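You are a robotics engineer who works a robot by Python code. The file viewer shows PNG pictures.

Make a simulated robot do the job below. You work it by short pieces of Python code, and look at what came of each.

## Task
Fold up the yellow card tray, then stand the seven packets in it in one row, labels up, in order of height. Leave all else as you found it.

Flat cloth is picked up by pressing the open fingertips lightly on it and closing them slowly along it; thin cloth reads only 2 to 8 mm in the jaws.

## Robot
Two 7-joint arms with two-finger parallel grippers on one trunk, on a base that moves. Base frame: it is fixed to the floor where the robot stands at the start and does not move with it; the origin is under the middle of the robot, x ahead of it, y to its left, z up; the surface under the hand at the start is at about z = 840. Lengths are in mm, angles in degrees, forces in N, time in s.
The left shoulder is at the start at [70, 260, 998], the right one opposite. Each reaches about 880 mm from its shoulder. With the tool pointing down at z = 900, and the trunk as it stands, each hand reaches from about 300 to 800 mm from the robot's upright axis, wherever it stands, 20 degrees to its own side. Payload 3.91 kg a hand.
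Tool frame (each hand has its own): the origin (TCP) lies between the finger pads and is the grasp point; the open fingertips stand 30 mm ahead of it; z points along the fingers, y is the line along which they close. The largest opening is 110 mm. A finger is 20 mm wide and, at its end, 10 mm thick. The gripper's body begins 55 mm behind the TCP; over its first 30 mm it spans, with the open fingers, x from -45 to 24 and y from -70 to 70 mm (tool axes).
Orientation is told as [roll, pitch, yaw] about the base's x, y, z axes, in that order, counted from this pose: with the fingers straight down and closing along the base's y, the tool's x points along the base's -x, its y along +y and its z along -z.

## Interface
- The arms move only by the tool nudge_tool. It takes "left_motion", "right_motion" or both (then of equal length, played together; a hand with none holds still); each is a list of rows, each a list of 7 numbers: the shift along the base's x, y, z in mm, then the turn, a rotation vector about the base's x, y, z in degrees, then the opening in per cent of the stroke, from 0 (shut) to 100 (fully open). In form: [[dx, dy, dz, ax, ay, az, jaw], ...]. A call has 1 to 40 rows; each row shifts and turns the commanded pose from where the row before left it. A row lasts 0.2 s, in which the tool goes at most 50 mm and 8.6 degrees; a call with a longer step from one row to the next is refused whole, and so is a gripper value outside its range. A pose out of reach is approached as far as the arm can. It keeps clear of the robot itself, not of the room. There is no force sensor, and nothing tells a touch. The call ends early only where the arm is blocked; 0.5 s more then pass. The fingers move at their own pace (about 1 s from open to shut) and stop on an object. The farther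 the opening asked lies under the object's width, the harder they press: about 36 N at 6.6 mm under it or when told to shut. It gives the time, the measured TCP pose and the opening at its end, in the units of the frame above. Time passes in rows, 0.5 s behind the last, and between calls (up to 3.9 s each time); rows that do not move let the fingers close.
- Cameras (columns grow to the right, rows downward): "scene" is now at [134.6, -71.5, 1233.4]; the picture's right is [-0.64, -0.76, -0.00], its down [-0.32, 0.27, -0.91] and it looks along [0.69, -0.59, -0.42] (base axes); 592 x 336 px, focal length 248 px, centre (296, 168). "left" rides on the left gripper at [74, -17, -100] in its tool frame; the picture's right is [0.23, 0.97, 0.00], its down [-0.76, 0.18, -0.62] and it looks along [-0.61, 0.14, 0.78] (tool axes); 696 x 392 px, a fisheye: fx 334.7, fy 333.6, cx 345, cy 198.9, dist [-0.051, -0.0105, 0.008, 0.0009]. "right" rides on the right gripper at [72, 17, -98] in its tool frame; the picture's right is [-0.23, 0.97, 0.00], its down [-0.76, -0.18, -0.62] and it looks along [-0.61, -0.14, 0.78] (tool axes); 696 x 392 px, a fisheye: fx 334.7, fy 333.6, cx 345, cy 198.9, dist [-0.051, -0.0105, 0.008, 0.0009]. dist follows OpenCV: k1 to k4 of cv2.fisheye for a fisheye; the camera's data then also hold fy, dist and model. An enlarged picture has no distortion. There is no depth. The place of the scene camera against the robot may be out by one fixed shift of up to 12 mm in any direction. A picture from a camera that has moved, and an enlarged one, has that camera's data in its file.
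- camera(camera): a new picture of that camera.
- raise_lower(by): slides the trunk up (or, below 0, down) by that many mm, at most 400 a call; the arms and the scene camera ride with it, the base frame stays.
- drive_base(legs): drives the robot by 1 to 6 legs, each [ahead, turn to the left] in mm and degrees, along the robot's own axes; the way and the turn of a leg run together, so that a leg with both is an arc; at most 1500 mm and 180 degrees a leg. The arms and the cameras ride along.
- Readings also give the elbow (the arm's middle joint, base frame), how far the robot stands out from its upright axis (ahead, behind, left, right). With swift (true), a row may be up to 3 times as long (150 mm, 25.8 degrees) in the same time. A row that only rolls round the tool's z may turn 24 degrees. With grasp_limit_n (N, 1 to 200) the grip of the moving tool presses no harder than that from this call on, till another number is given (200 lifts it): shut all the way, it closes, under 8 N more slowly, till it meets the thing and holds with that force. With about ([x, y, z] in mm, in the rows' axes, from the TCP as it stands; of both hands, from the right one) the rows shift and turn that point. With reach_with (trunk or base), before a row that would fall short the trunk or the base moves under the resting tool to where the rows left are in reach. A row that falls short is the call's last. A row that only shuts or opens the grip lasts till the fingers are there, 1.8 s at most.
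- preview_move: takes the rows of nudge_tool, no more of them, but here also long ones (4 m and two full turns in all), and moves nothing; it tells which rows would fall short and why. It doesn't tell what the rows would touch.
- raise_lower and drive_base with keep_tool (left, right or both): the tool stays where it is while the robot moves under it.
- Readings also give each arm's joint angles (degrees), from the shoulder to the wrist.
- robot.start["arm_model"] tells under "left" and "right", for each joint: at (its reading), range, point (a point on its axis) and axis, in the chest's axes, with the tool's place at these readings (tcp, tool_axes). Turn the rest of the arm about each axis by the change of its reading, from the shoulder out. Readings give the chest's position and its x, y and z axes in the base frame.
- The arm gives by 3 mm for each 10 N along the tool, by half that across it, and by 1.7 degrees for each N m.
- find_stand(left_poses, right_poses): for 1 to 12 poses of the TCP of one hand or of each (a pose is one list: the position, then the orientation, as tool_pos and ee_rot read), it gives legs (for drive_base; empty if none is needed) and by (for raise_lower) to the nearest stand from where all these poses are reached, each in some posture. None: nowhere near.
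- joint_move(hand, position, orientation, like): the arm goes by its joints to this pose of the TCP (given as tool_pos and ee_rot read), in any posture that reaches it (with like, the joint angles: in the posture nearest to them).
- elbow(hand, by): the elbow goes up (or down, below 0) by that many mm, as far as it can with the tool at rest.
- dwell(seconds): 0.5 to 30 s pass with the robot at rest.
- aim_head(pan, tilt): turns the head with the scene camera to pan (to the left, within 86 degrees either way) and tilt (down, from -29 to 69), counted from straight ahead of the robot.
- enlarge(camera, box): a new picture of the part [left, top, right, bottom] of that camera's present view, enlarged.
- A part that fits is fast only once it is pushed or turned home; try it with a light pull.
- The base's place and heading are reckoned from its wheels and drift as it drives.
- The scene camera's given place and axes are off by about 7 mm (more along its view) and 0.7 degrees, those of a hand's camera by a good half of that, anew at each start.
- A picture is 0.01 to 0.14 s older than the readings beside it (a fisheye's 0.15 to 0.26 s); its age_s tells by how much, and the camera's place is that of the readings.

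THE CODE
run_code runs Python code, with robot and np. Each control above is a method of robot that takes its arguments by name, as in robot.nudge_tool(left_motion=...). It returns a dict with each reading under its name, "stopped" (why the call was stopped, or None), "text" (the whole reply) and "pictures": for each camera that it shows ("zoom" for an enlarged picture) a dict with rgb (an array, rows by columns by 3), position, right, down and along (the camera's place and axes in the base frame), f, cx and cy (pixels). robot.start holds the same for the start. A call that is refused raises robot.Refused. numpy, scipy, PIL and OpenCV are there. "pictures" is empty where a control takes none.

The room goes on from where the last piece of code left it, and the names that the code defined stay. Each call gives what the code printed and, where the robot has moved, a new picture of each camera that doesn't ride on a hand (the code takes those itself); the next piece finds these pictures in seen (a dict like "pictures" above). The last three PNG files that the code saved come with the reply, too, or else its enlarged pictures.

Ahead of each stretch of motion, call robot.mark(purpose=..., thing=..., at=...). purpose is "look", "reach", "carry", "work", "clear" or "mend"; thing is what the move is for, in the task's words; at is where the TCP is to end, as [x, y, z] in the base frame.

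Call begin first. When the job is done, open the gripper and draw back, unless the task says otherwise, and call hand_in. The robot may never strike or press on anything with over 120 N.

Request:
begin()

```text
The code runs in /workdir/runs/start0.
time_s: 0.0
left_tool_pos: [527.9, -5.2, 1081.9]
left_ee_rot: [0.0, 0.0, -0.1]
left_opening: 109.9
left_joint angles: [151.3, -14.2, -145.4, 69.9, -26.1, 77.5, -168.9]
left_elbow: [265.7, 148.3, 1304.2]
right_tool_pos: [394.8, -520.4, 1082.4]
right_ee_rot: [0.0, 0.0, 0.0]
right_opening: 109.9
right_joint angles: [-8.8, 145.9, 8.4, 89.5, -83.6, 55.0, 101.9]
right_elbow: [149.8, -469.4, 1306.0]
trunk travel left (down, up): [-508.0, 432.0]
robot x, y, heading: [-0.1, 2.7, -0.1]
stands out: [573.0, 284.0, 329.0, 591.0]
chest position: [-1.1, -0.1, 997.2]
chest axes: [[1.0, 0.0, -0.0001], [0.0, 1.0, 0.0002], [0.0001, -0.0002, 1.0]]
head pan, tilt: [-40.2, 24.8]
at 0 s; pictures: scene
```

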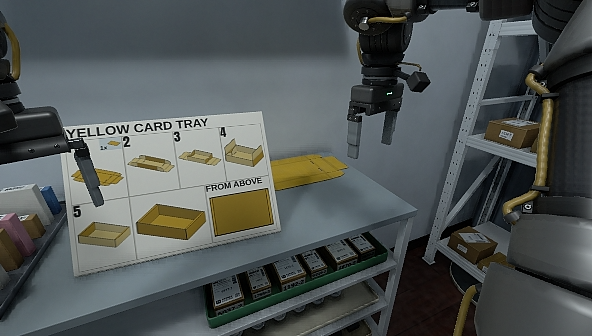

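```python
import json, os
from PIL import Image
print(robot.start.keys())
print({k:v for k,v in robot.start.items() if k not in('pictures','text')})
def sv(p,name,s=1):
    im=Image.fromarray(p['rgb'])
    if s!=1: im=im.resize((int(im.width*s),int(im.height*s)),Image.LANCZOS)
    im.save(name)
z=robot.enlarge(camera='scene',box=[55,105,290,280])
sv(z['pictures']['zoom'],'sheet.png')
l=robot.camera(camera='left'); sv(l['pictures']['left'],'l.png')
r=robot.camera(camera='right'); sv(r['pictures']['right'],'r.png')
print(z['text']); print(l['text']); print({k:v for k,v in l['pictures']['left'].items() if k!='rgb'})
```

```text
dict_keys(['stopped', 'text', 'time_s', 'left_tool_pos', 'left_ee_rot', 'left_opening', 'left_joint angles', 'left_elbow', 'right_tool_pos', 'right_ee_rot', 'right_opening', 'right_joint angles', 'right_elbow', 'trunk travel left (down, up)', 'robot x, y, heading', 'stands out', 'chest position', 'chest axes', 'head pan, tilt', 'pictures', 'arm_model'])
{'stopped': None, 'time_s': 0.0, 'left_tool_pos': [527.9, -5.2, 1081.9], 'left_ee_rot': [0.0, 0.0, -0.1], 'left_opening': 109.9, 'left_joint angles': [151.3, -14.2, -145.4, 69.9, -26.1, 77.5, -168.9], 'left_elbow': [265.7, 148.3, 1304.2], 'right_tool_pos': [394.8, -520.4, 1082.4], 'right_ee_rot': [0.0, 0.0, 0.0], 'right_opening': 109.9, 'right_joint angles': [-8.8, 145.9, 8.4, 89.5, -83.6, 55.0, 101.9], 'right_elbow': [149.8, -469.4, 1306.0], 'trunk travel left (down, up)': [-508.0, 432.0], 'robot x, y, heading': [-0.1, 2.7, -0.1], 'stands out': [573.0, 284.0, 329.0, 591.0], 'chest position': [-1.1, -0.1, 997.2], 'chest axes': [[1.0, 0.0, -0.0001], [0.0, 1.0, 0.0002], [0.0001, -0.0002, 1.0]], 'head pan, tilt': [-40.2, 24.8], 'arm_model': {'left': {'at': [151.28, -14.21, -145.43, 69.95, -26.1, 77.46,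 -168.87], 'range': [[-66.0, 170.0], [-23.0, 147.0], [-147.0, 147.0], [2.0, 144.0], [-84.0, 84.0], [-115.0, 115.0], [-172.0, 172.0]], 'point': [[69.9, 188.0, 0.0], [69.9, 260.4, 0.0], [122.7, 232.5, 96.5], [266.4, 150.5, 305.7], [452.9, 9.8, 290.8], [527.2, -4.9, 274.0], [527.2, -4.9, 219.0]], 'axis': [[0.0, -1.0, 0.0002], [-0.8771, 0.0001, 0.4804], [-0.4657, 0.2452, -0.8503], [0.5948, 0.7982, -0.0956], [-0.2128, 0.0417, -0.9762], [0.1932, 0.9812, -0.0002], [-0.0003, 0.0002, 1.0]], 'slides': [False, False, False, False, False, False, False], 'tcp': [527.2, -4.9, 84.0], 'tool_axes': [[-1.0, 0.0001, -0.0003], [0.0001, 1.0, -0.0002], [0.0003, -0.0002, -1.0]]}, 'right': {'at': [-8.78, 145.94, 8.42, 89.53, -83.65, 55.01, 101.93], 'range': [[-66.0, 170.0], [-23.0, 147.0], [-147.0, 147.0], [2.0, 144.0], [-84.0, 84.0], [-115.0, 115.0], [-172.0, 172.0]], 'point': [[69.9, -187.6, 0.1], [69.9, -259.9, 0.1], [84.2, -323.5, 93.1], [148.4, -468.0, 307.8], [382.1, -458.3, 318.6], [395.2, -520.5, 274.1], [395.2, -520.5, 219.1]], 'axis': [[0.0, -1.0, 0.0002], [-0.9883, 0.0, 0.1526], [0.1264, -0.5599, 0.8189], [-0.0602, 0.8197, 0.5697], [0.1183, -0.5609, 0.8194], [0.9784, 0.2067, 0.0002], [0.0003, -0.0003, -1.0]], 'slides': [False, False, False, False, False, False, False], 'tcp': [395.3, -520.5, 84.1], 'tool_axes': [[-1.0, 0.0001, -0.0003], [0.0001, 1.0, -0.0003], [0.0003, -0.0003, -1.0]]}}}
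1.92 times; it has an f, cx and cy of its own
taken
{'position': array([ 453.3,  -22.8, 1182.6]), 'right': array([-2.283e-01,  9.736e-01, -4.000e-04]), 'down': array([0.7608, 0.1787, 0.6238]), 'along': array([ 0.6075,  0.1421, -0.7815]), 'f': 334.7, 'cx': 345.0, 'cy': 198.9, 'fy': 333.6, 'dist': array([-0.051 , -0.0105,  0.008 ,  0.0009]), 'model': 'fisheye', 'age_s': 0.196}
at 0 s; pictures: sheet.png, l.png, r.png
```

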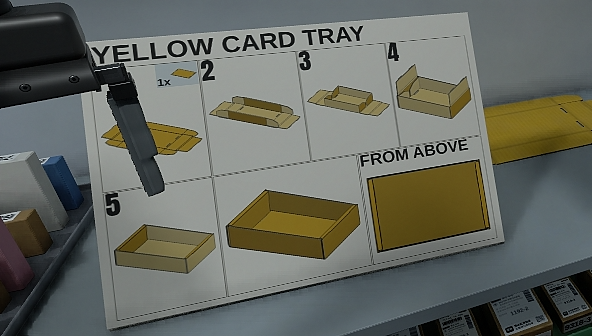

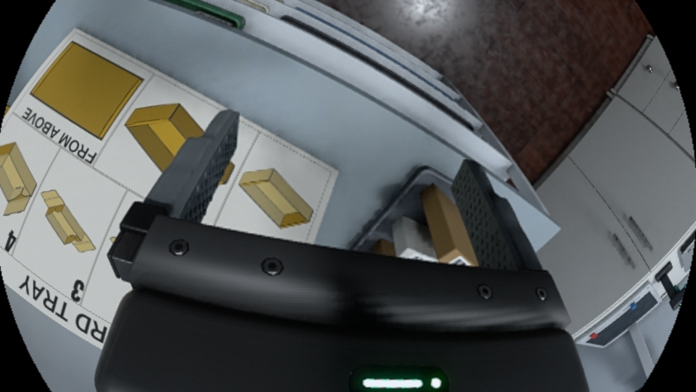

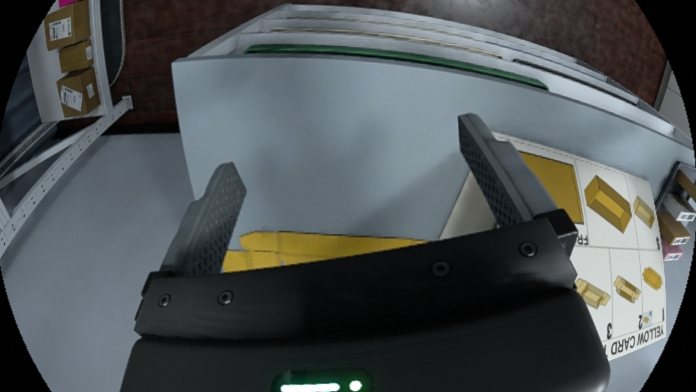

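```python
z=robot.enlarge(camera='scene',box=[115,125,215,185]); sv(z['pictures']['zoom'],'a.png',2)
z=robot.enlarge(camera='scene',box=[185,120,280,180]); sv(z['pictures']['zoom'],'b.png',2)
z=robot.enlarge(camera='scene',box=[120,175,290,255]); sv(z['pictures']['zoom'],'c.png',2)
print(z['text'])
```

```text
3.48 times; it has an f, cx and cy of its own
at 0 s; pictures: a.png, b.png, c.png
```

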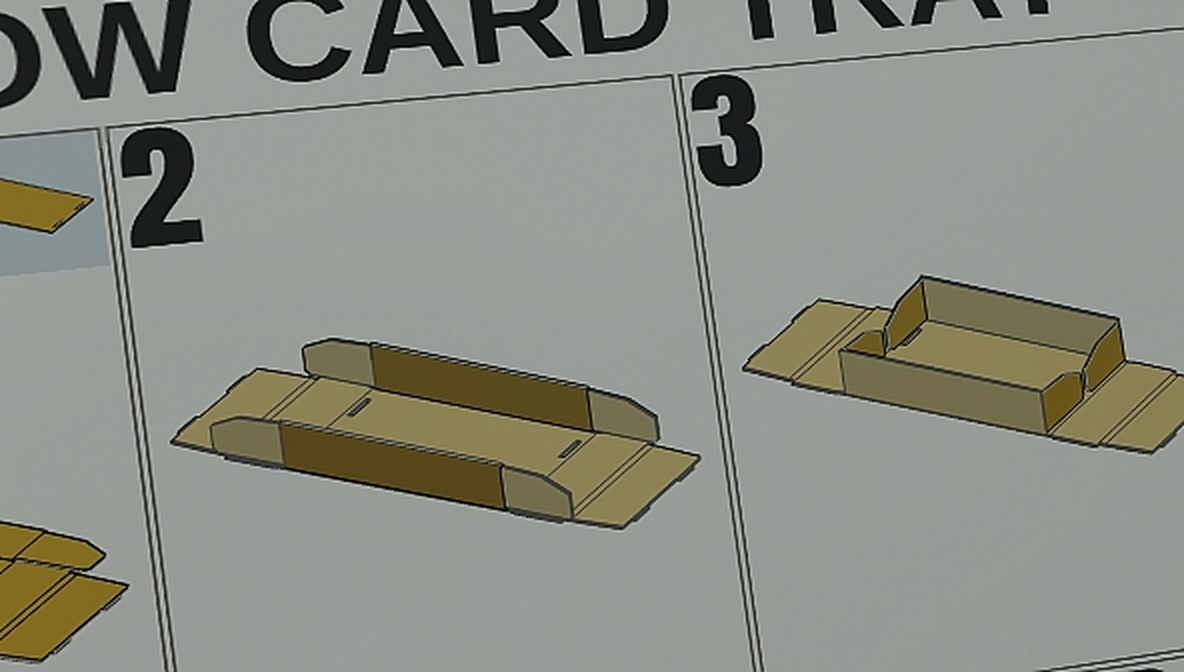

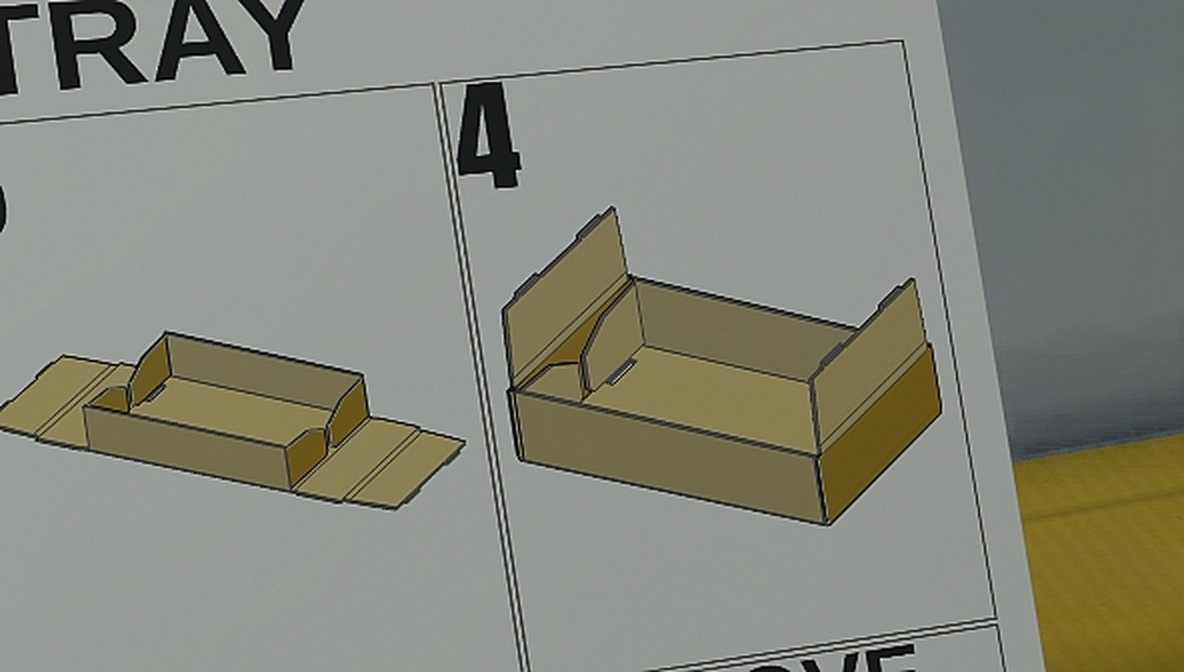

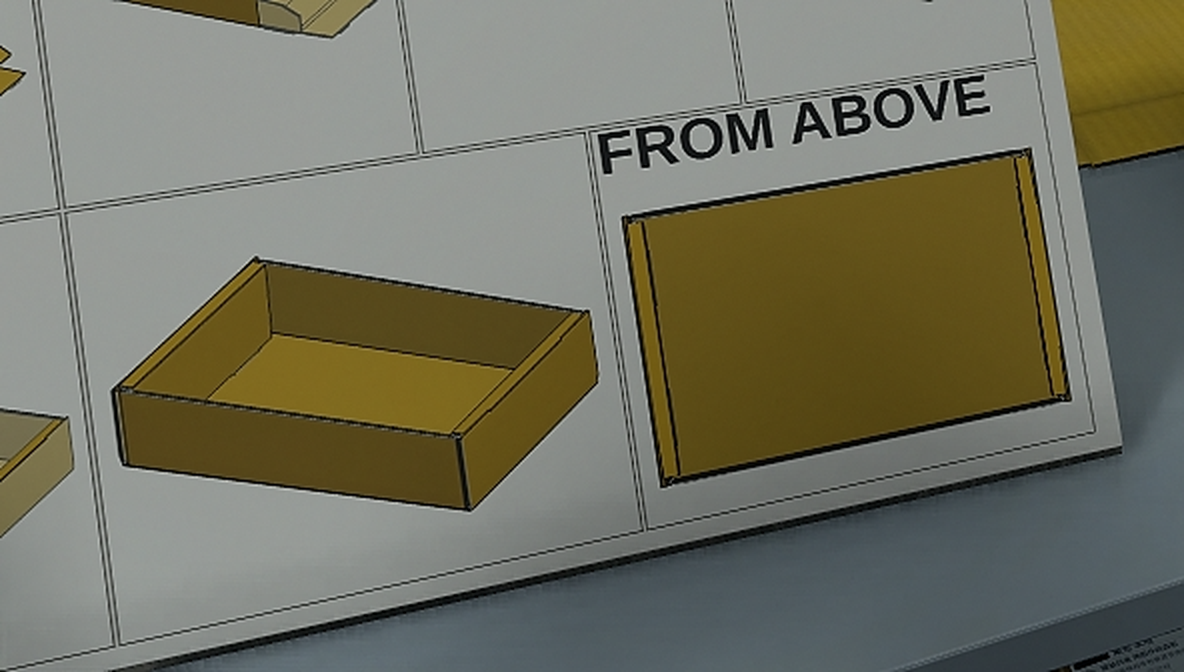

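```python
S={}
S['s0']=robot.camera(camera='scene')['pictures']['scene']
robot.mark(purpose='look',thing='seven packets',at=[527.9,-5.2,1081.9])
r=robot.aim_head(pan=10,tilt=32)
print(r['text'])
S['s1']=robot.camera(camera='scene')['pictures']['scene']
sv(S['s1'],'a.png',2)
for k in S: print({a:b for a,b in S[k].items() if a!='rgb'})
```

```text
time_s: 1.6
left_tool_pos: [527.9, -5.2, 1081.9]
left_ee_rot: [0.0, 0.0, -0.1]
left_opening: 109.9
left_joint angles: [151.3, -14.2, -145.4, 69.9, -26.1, 77.5, -168.9]
left_elbow: [265.7, 148.3, 1304.2]
right_tool_pos: [394.8, -520.4, 1082.4]
right_ee_rot: [0.0, 0.0, 0.0]
right_opening: 109.9
right_joint angles: [-8.8, 145.9, 8.4, 89.5, -83.6, 55.0, 101.9]
right_elbow: [149.8, -469.4, 1306.0]
trunk travel left (down, up): [-508.0, 432.0]
robot x, y, heading: [-0.1, 2.7, -0.1]
stands out: [573.0, 284.0, 329.0, 591.0]
chest position: [-1.1, -0.1, 997.2]
chest axes: [[1.0, 0.0, -0.0001], [0.0, 1.0, 0.0002], [0.0001, -0.0002, 1.0]]
head pan, tilt: [9.9, 31.9]
{'position': array([ 134.6,  -71.5, 1233.4]), 'right': array([-6.449e-01, -7.642e-01, -1.000e-04]), 'down': array([-0.3213,  0.2712, -0.9073]), 'along': array([ 0.6934, -0.5851, -0.4205]), 'f': 247.9, 'cx': 296.0, 'cy': 168.0, 'age_s': 0.014}
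{'position': array([ 155.3,   18.2, 1219.9]), 'right': array([ 1.725e-01, -9.850e-01, -2.000e-04]), 'down': array([-0.5212, -0.0911, -0.8485]), 'along': array([ 0.8358,  0.1465, -0.5291]), 'f': 247.9, 'cx': 296.0, 'cy': 168.0, 'age_s': 0.033}
at 2 s; pictures: scene, a.png
```

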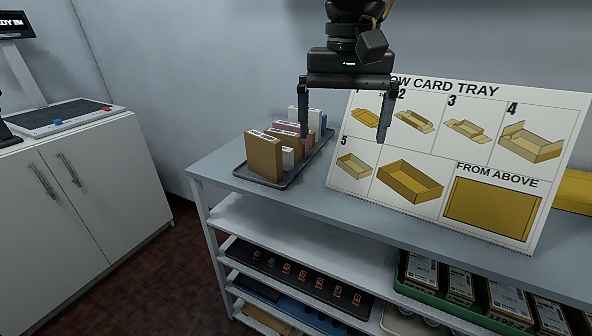

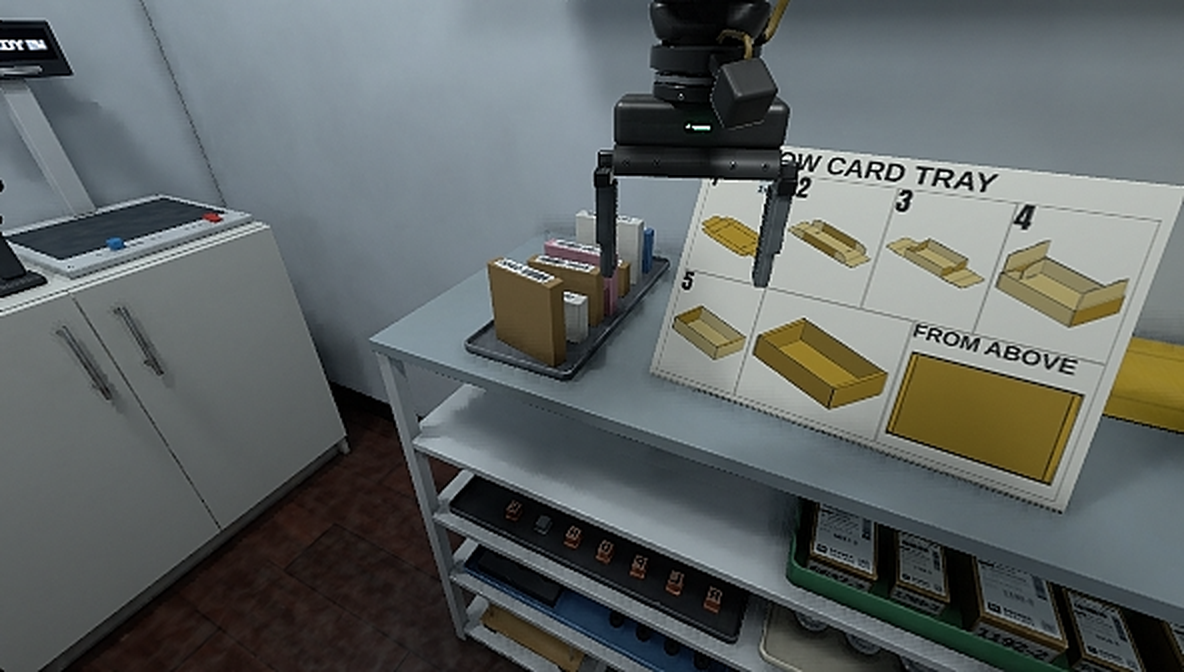

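```python
import cv2
def ray(p,u,v):
    if p.get('model')=='fisheye':
        K=np.array([[p['f'],0,p['cx']],[0,p['fy'],p['cy']],[0,0,1.]])
        q=cv2.fisheye.undistortPoints(np.array([[[u,v]]],float),K,np.array(p['dist'],float))[0,0]
        x,y=q
    else:
        x=(u-p['cx'])/p['f']; y=(v-p['cy'])/p.get('fy',p['f'])
    d=np.array(p['along'])+x*np.array(p['right'])+y*np.array(p['down'])
    return np.array(p['position'],float),d/np.linalg.norm(d)
def hit(p,u,v,z=840.):
    o,d=ray(p,u,v); return o+d*(z-o[2])/d[2]
def proj(p,P):
    P=np.atleast_2d(np.array(P,float))-np.array(p['position'])
    c=np.stack([P@np.array(p['right']),P@np.array(p['down']),P@np.array(p['along'])],1)
    if p.get('model')=='fisheye':
        r=np.hypot(c[:,0],c[:,1])+1e-9; th=np.arctan2(r,c[:,2]); k=p['dist']
        td=th*(1+k[0]*th**2+k[1]*th**4+k[2]*th**6+k[3]*th**8)
        return np.stack([p['cx']+p['f']*td*c[:,0]/r,p['cy']+p['fy']*td*c[:,1]/r],1)
    return np.stack([p['cx']+p['f']*c[:,0]/c[:,2],p['cy']+p.get('fy',p['f'])*c[:,1]/c[:,2]],1)
def tri(obs):
    A=np.zeros((3,3));b=np.zeros(3);R=[]
    for p,u,v in obs:
        o,d=ray(p,u,v);M=np.eye(3)-np.outer(d,d);A+=M;b+=M@o;R.append((o,M))
    X=np.linalg.solve(A,b); return X,[round(float(np.linalg.norm(M@(X-o))),1) for o,M in R]
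np.set_printoptions(precision=1,suppress=True,linewidth=160)
s0,s1=S['s0'],S['s1']
print('table near-left',hit(s1,185,170),'near right',hit(s0,417,210),'far right?',hit(s0,327,154))
print('sheet bottom',hit(s1,325,186),hit(s1,532,256),hit(s0,74,276),hit(s0,281,231))
print('sheet top right',tri([(s0,262,111),(s1,592,93)]))
print('blank',hit(s0,346,166),hit(s0,341,175),hit(s0,277,190),hit(s0,271,160),hit(s0,320,154))
print('ptray',hit(s1,233,173,850),hit(s1,286,188,850),hit(s1,334,130,850))
z=robot.enlarge(camera='scene',box=[220,95,350,195]); S['z1']=z['pictures']['zoom']; sv(S['z1'],'a.png',2)
print({a:b for a,b in S['z1'].items() if a!='rgb'},S['z1']['rgb'].shape)
```

```text
table near-left [690.1 434.2 840. ] near right [ 356.7 -696.4  840. ] far right? [ 806.7 -813.   840. ]
sheet bottom [681.4  34.1 840. ] [ 528.1 -358.5  840. ] [680.   33.4 840. ] [ 527.8 -355.5  840. ]
sheet top right (array([ 663.2, -406.4, 1103.5]), [0.9, 0.9])
blank [ 673.4 -777.4  840. ] [ 634.8 -703.   840. ] [ 695.5 -466.   840. ] [ 907.7 -591.2  840. ] [ 826.1 -790.   840. ]
ptray [684.6 285.7 850. ] [642.3 128.9 850. ] [1028.6   27.   850. ]
{'position': array([ 155.3,   18.2, 1219.9]), 'right': array([ 0.2, -1. , -0. ]), 'down': array([-0.5, -0.1, -0.8]), 'along': array([ 0.8,  0.1, -0.5]), 'f': 832.8, 'cx': 333.0, 'cy': 245.3, 'age_s': 0.033} (336, 592, 3)
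at 2 s; pictures: a.png
```

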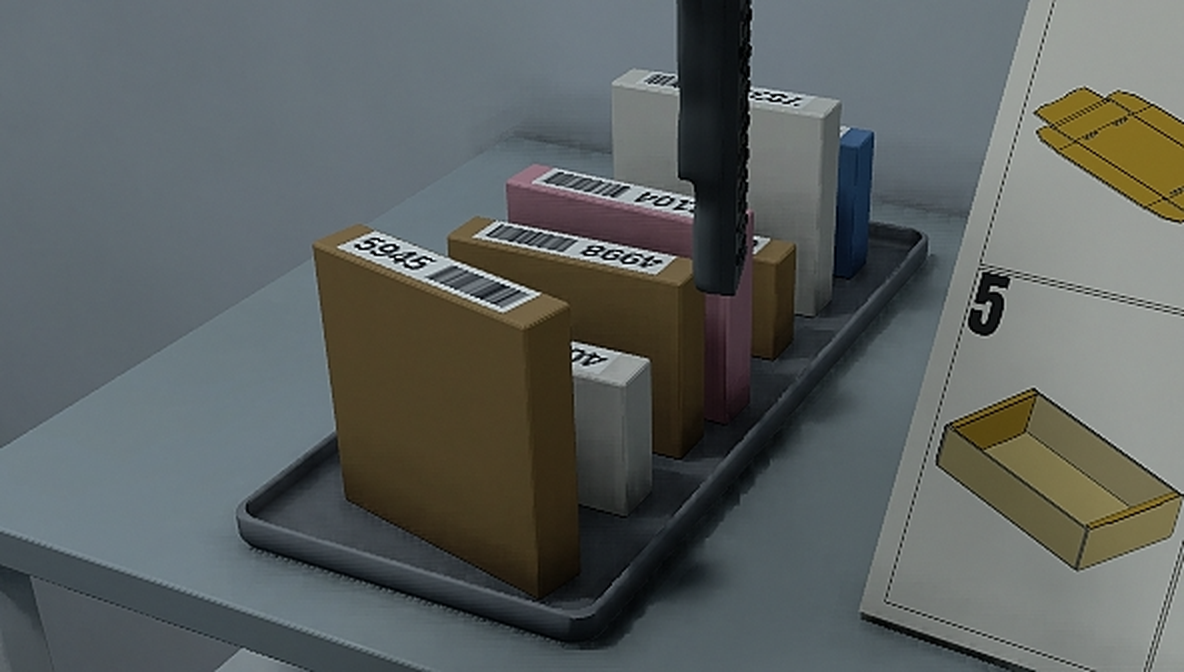

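```python
robot.mark(purpose='look',thing='yellow card tray',at=[395,-520,1382])
r=robot.raise_lower(by=300)
r=robot.aim_head(pan=-30,tilt=42)
print(r['text'])
S['s2']=robot.camera(camera='scene')['pictures']['scene']
sv(S['s2'],'a.png',2)
S['r2']=robot.camera(camera='right')['pictures']['right']; sv(S['r2'],'r.png',1.5)
S['l2']=robot.camera(camera='left')['pictures']['left']; sv(S['l2'],'l.png',1.5)
```

```text
time_s: 7.2
left_tool_pos: [527.7, -5.3, 1381.7]
left_ee_rot: [0.0, 0.0, -0.1]
left_opening: 109.9
left_joint angles: [151.3, -14.2, -145.3, 70.0, -26.5, 77.5, -169.1]
left_elbow: [267.6, 151.3, 1603.1]
right_tool_pos: [397.1, -520.6, 1381.7]
right_ee_rot: [0.0, 0.0, 0.0]
right_opening: 109.9
right_joint angles: [-8.8, 146.0, 8.4, 89.5, -83.6, 55.1, 101.9]
right_elbow: [148.6, -468.5, 1606.0]
trunk travel left (down, up): [-808.0, 132.0]
robot x, y, heading: [-0.1, 2.7, -0.1]
stands out: [572.0, 284.0, 329.0, 591.0]
chest position: [0.0, -0.2, 1297.0]
chest axes: [[1.0, 0.0, -0.0002], [0.0, 1.0, 0.0002], [0.0002, -0.0002, 1.0]]
head pan, tilt: [-29.9, 42.0]
at 7 s; pictures: scene, a.png, r.png, l.png
```

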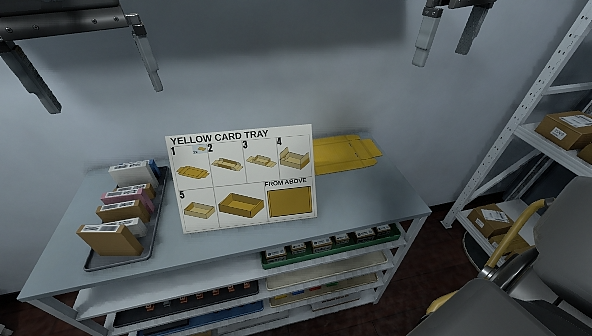

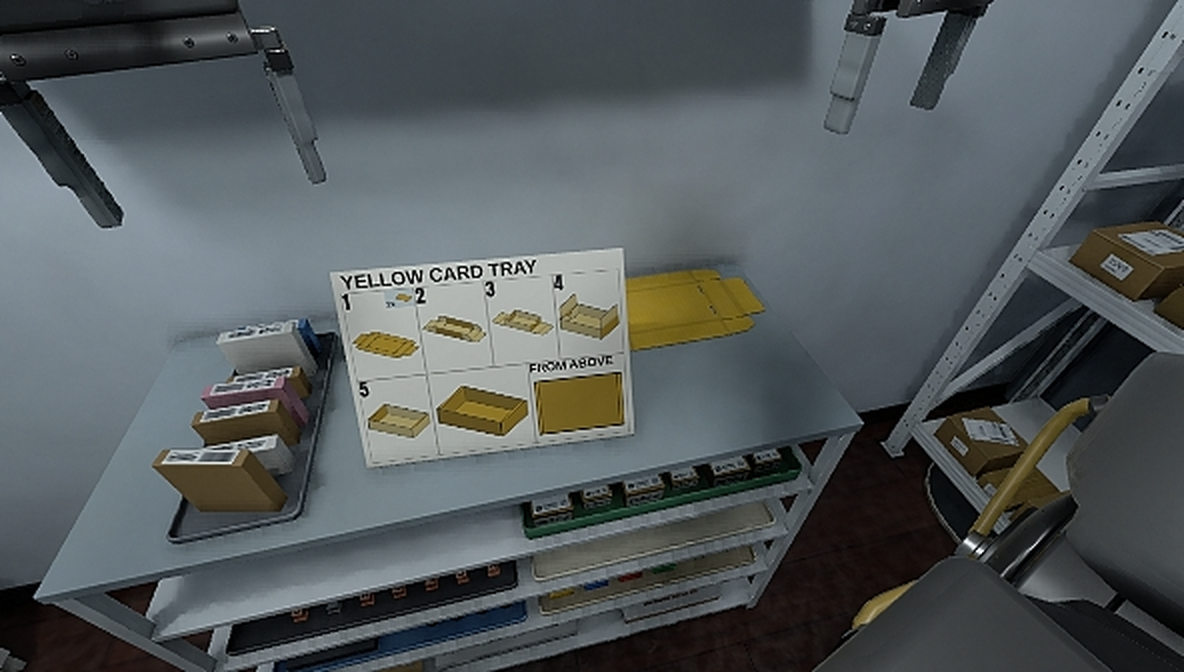

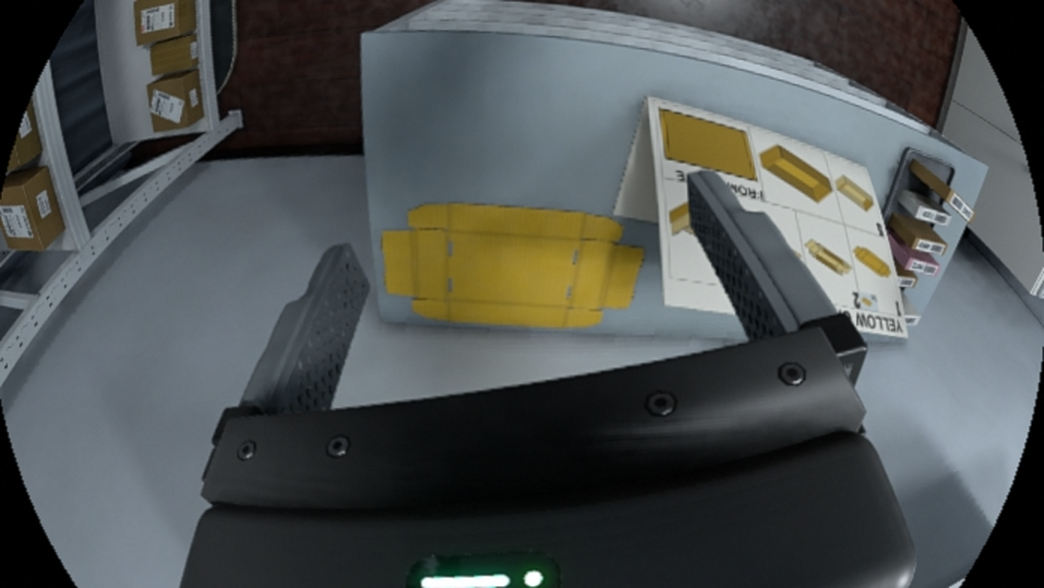

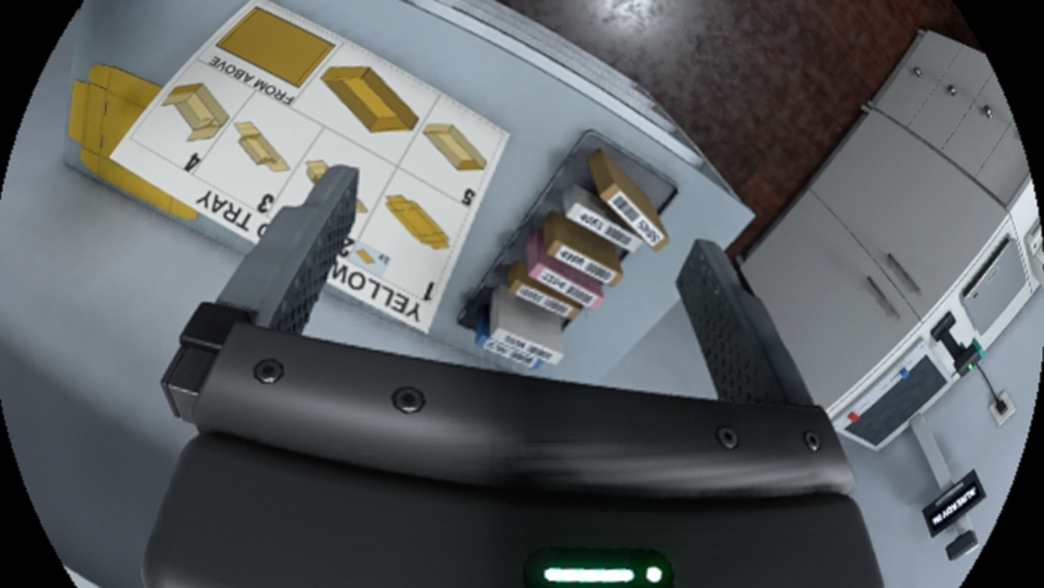

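```python
z=robot.enlarge(camera='right',box=[245,120,440,232]); S['zr2']=z['pictures']['zoom']; sv(S['zr2'],'a.png',2)
print(z['text'])
s2=S['s2']
A=hit(s2,17.5,299);B=hit(s2,431,211); print(A,B)
th=np.arctan2(*( (A-B)[[0,1]] )); print(np.degrees(th))
def ortho(p,org,ex,ey,w,h,res=0.5,z=840.):
    # image right = ex, image down = ey (mm); org = top-left
    xs=np.arange(0,w,res); ys=np.arange(0,h,res)
    X,Y=np.meshgrid(xs,ys)
    P=np.array([org[0],org[1],z])+X[...,None]*np.array([ex[0],ex[1],0])+Y[...,None]*np.array([ey[0],ey[1],0])
    q=proj(p,P.reshape(-1,3)).reshape(X.shape+(2,)).astype(np.float32)
    return cv2.remap(p['rgb'],q[...,0],q[...,1],cv2.INTER_CUBIC)
TH=np.radians(-16.4); U=np.array([np.cos(TH),np.sin(TH),0]); V=np.array([-np.sin(TH),np.cos(TH),0])
def uv(P): P=np.array(P); return np.array([P@U,P@V,P[2]])
def W(u,v,z=840): return u*U+v*V+np.array([0,0,z])
from PIL import ImageDraw
def plan(p,u0,u1,v0,v1,res=0.5,z=840.,name=None,grid=50):
    im=ortho(p,W(u1,v1),-V,-U,v1-v0,u1-u0,res,z); im=Image.fromarray(im); d=ImageDraw.Draw(im)
    if grid:
        for u in range(int(np.ceil(u0/grid)*grid),int(u1)+1,grid):
            y=(u1-u)/res; d.line([0,y,8,y],fill=(255,0,0)); d.text((10,y-5),str(u),fill=(255,0,0))
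            for v in range(int(np.ceil(v0/grid)*grid),int(v1)+1,grid):
                x=(v1-v)/res; d.line([x-2,y,x+2,y],fill=(255,0,0)); d.line([x,y-2,x,y+2],fill=(255,0,0))
        for v in range(int(np.ceil(v0/grid)*grid),int(v1)+1,grid):
            x=(v1-v)/res; d.line([x,0,x,8],fill=(255,0,0)); d.text((x-10,10),str(v),fill=(255,0,0))
    if name: im.save(name)
    return im
plan(S['zr2'],750,1100,-600,50,0.5,name='b.png')
plan(S['r2'],500,1150,-650,650,1,name='c.png',grid=100)
```

```text
3.37 times; it has an f, cx and cy of its own
[695.2 436.4 840. ] [ 361.3 -699.9  840. ]
16.378533701148537
at 7 s; pictures: a.png, b.png, c.png
```

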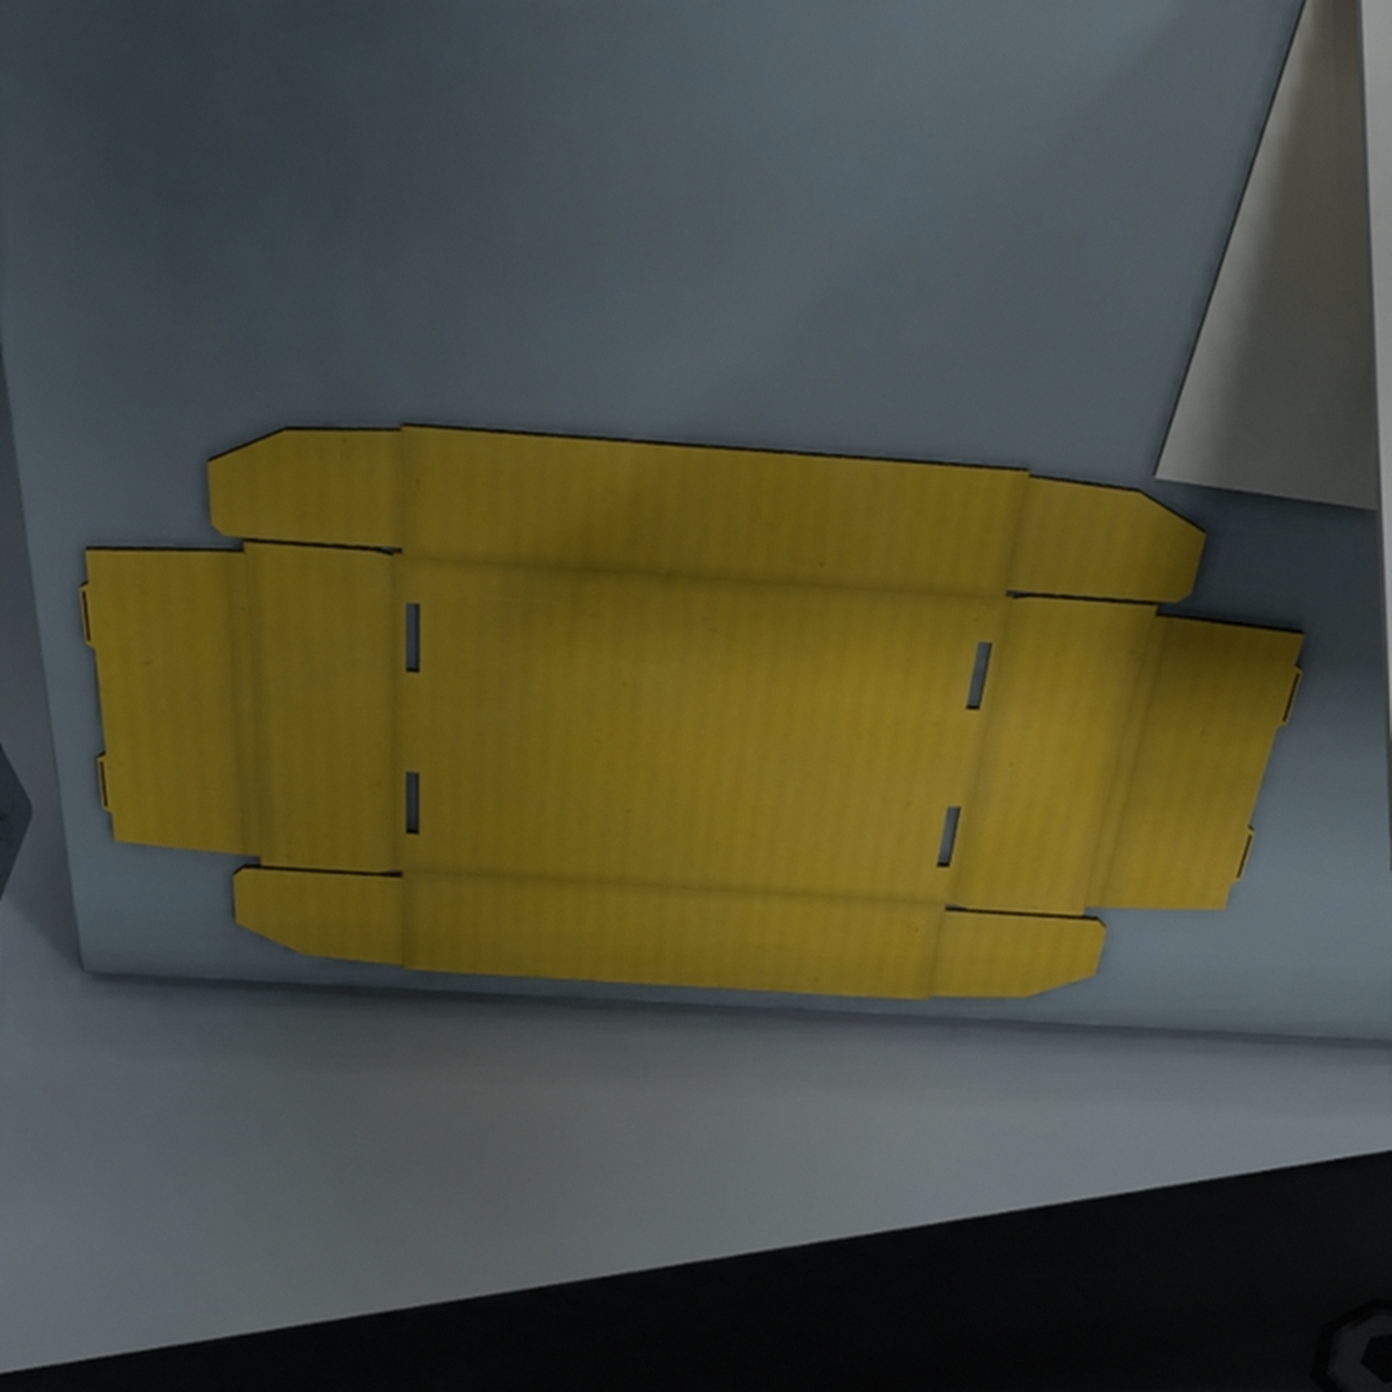

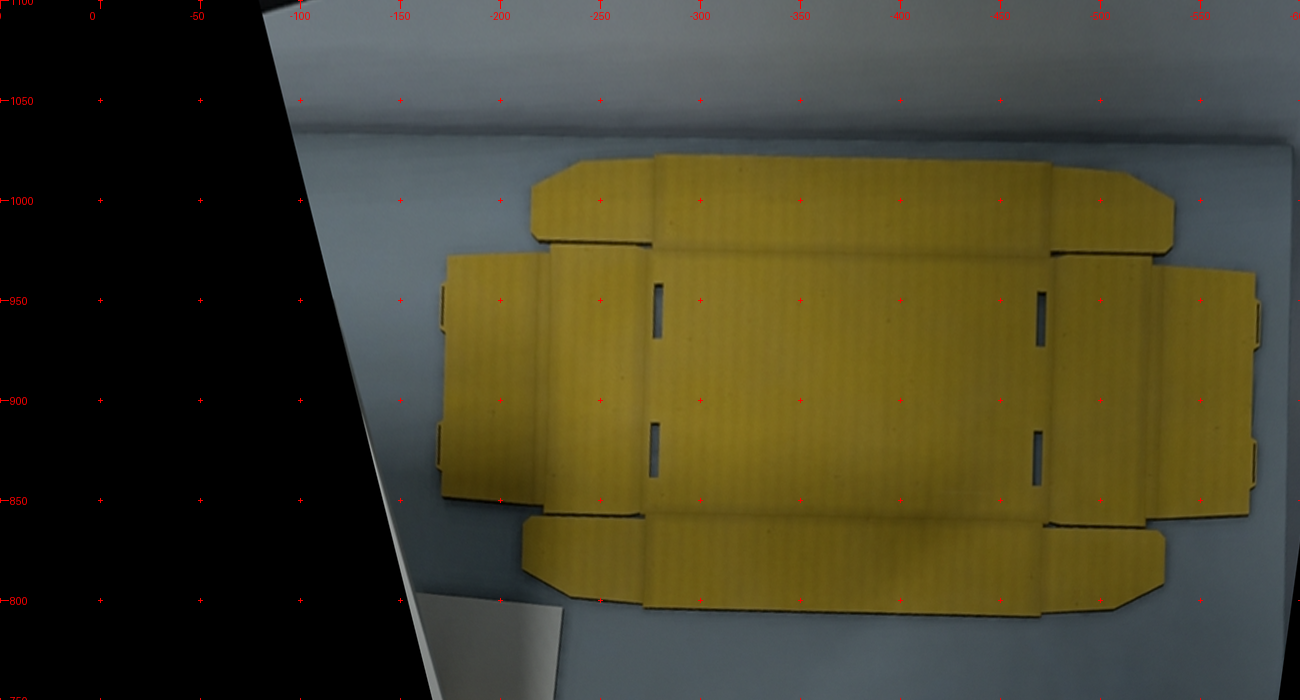

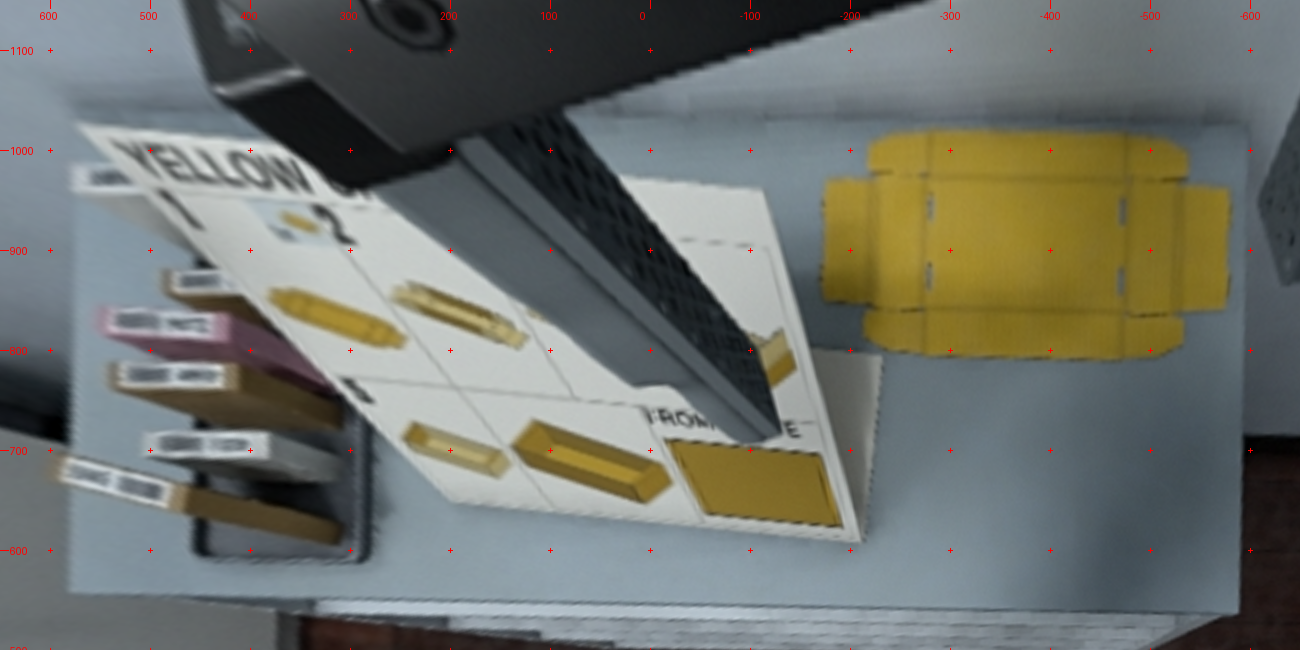

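```python
z=robot.enlarge(camera='scene',box=[300,120,400,180]); S['zs2']=z['pictures']['zoom']; sv(S['zs2'],'b.png',2)
z=robot.enlarge(camera='left',box=[295,75,465,255]); S['zl2']=z['pictures']['zoom']; sv(S['zl2'],'c.png',1.5)
z=robot.enlarge(camera='scene',box=[60,145,190,280]); S['zs2p']=z['pictures']['zoom']
robot.mark(purpose='look',thing='room above and beside the table',at=[397,-520,1382])
r=robot.aim_head(pan=-45,tilt=8)
S['s3']=robot.camera(camera='scene')['pictures']['scene']
sv(S['s3'],'a.png',2)
```

```text
at 9 s; pictures: scene, b.png, c.png, a.png
```

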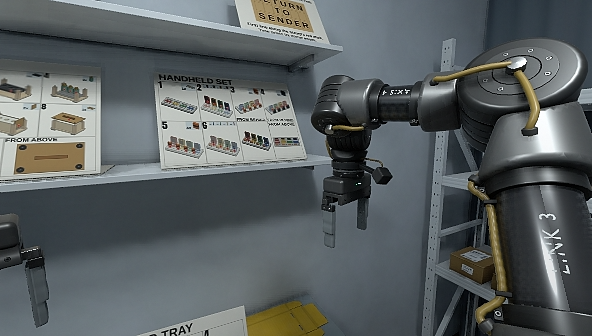

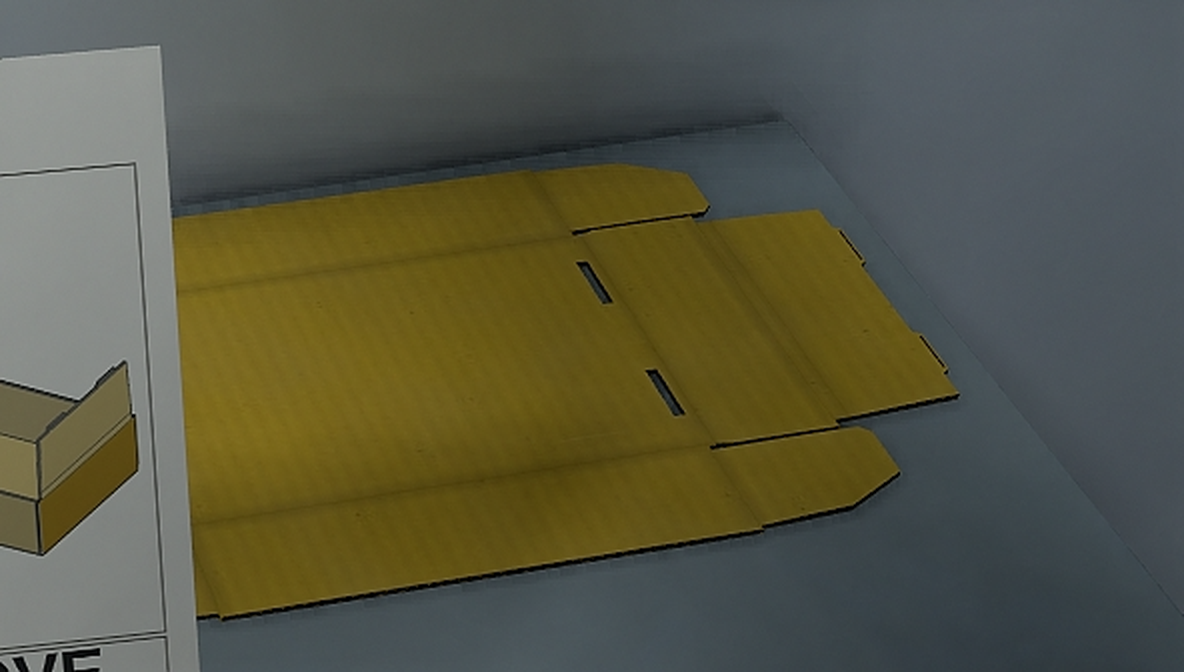

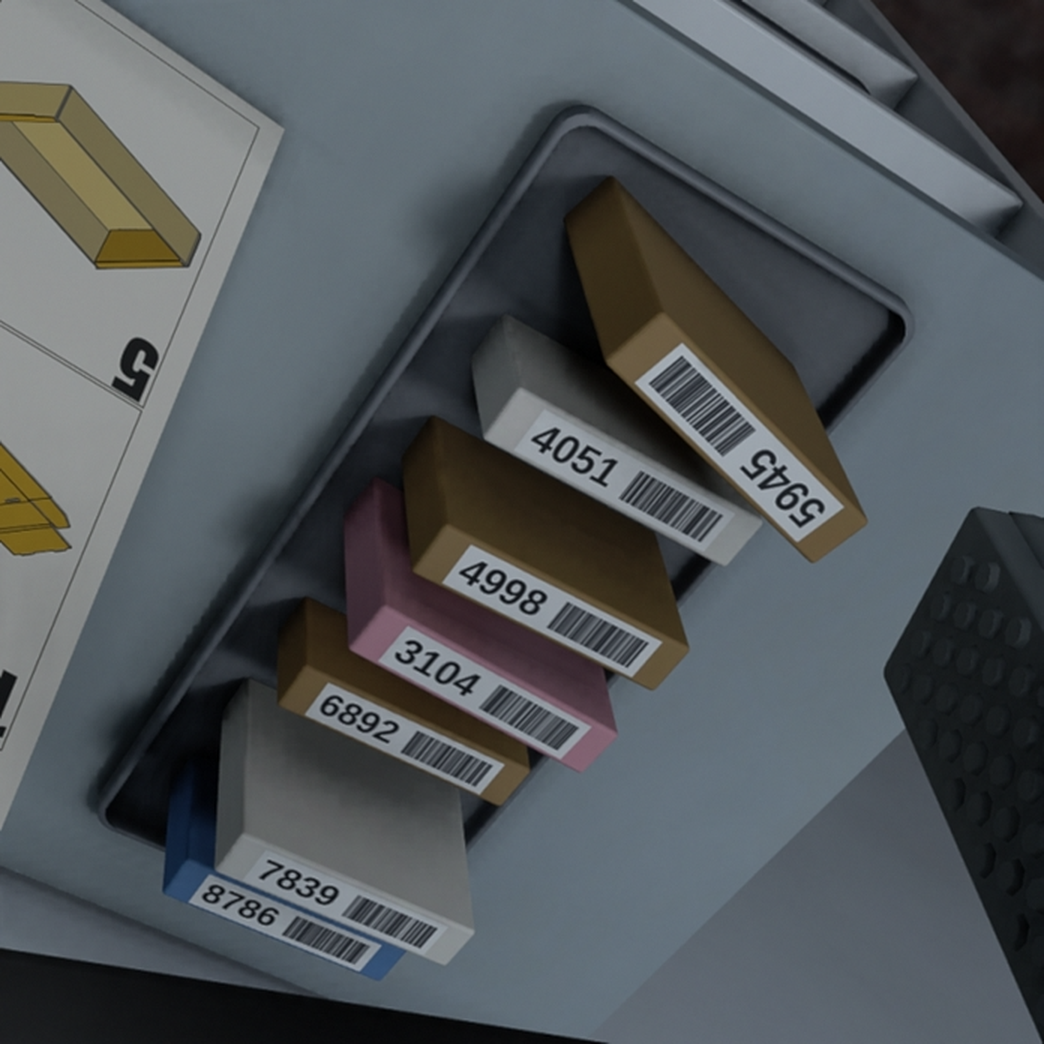

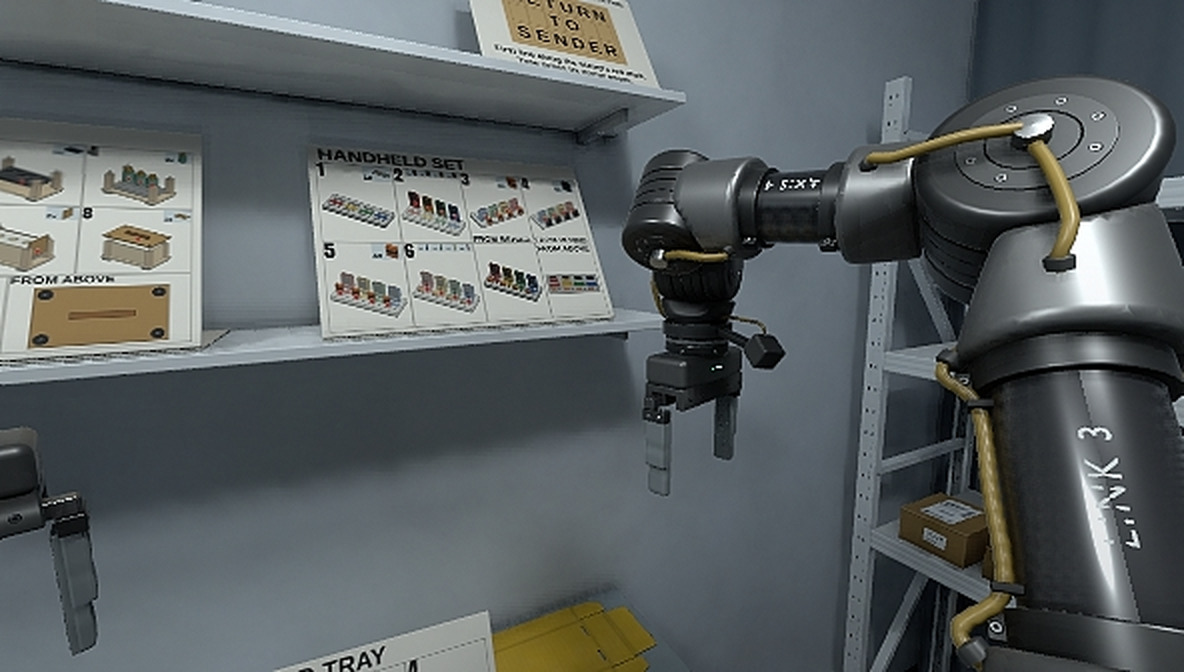

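```python
def hitu(p,px,py,u):
    o,d=ray(p,px,py); return uv(o+d*(u-o@U)/(d@U))
s3=S['s3']
for nm,(a,b) in dict(upper_back=(288,66),lower_bracket=(313,169),upper_back_l=(0,30)).items(): print(nm,hitu(s3,a,b,1040))
for u in (800,840,880):
    print(u,'upper front',hitu(s3,342,52,u),hitu(s3,50,6,u),'lower front',hitu(s3,330,163,u),hitu(s3,0,191,u))
print('rack foot',uv(hit(s2,445,226,0)),uv(hit(S['r2'],238/1.5,120/1.5,0)), 'wall foot',uv(hit(s2,435,209,0)),uv(hit(S['r2'],300/1.5,155/1.5,0)))
print('rack bottom shelf front?',uv(hit(s2,465,250,0)))
print('blank corners scene', [uv(hit(S['zs2'],a/2,b/2,842)) for a,b in [(220,615),(763,525),(957,394),(820,210),(530,171)]])
print('table far right', uv(hit(S['zs2'],783/2,120/2,840)))
sv(S['zs2p'],'a.png',2)
print(S['zl2']['rgb'].shape)
```

```text
upper_back [1040.  -490.5 1819.8]
lower_bracket [1040.  -608.8 1411. ]
upper_back_l [1040.   278.5 1808.6]
800 upper front [ 800.  -559.4 1816.5] [ 800.   122.5 1797.8] lower front [ 800.  -521.3 1467.9] [ 800.   226.1 1459.6]
840 upper front [ 840.  -591.2 1831.9] [ 840.   132.5 1812. ] lower front [ 840.  -550.8 1461.9] [ 840.   242.4 1453. ]
880 upper front [ 880.  -623.  1847.2] [ 880.   142.4 1826.2] lower front [ 880.  -580.3 1455.9] [ 880.   258.7 1446.5]
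rack foot [  910.  -1293.8     0. ] [  907.1 -1318.2     0. ] wall foot [ 1061.7 -1322.5     0. ] [ 1055.6 -1087.7     0. ]
rack bottom shelf front? [  715.4 -1296.7     0. ]
blank corners scene [array([ 799. , -248.8,  842. ]), array([ 798.3, -450.9,  842. ]), array([ 849.7, -554.3,  842. ]), array([ 971.5, -557.8,  842. ]), array([1025.3, -453. ,  842. ])]
table far right [1038.6 -573.8  840. ]
(696, 696, 3)
at 9 s; pictures: a.png
```

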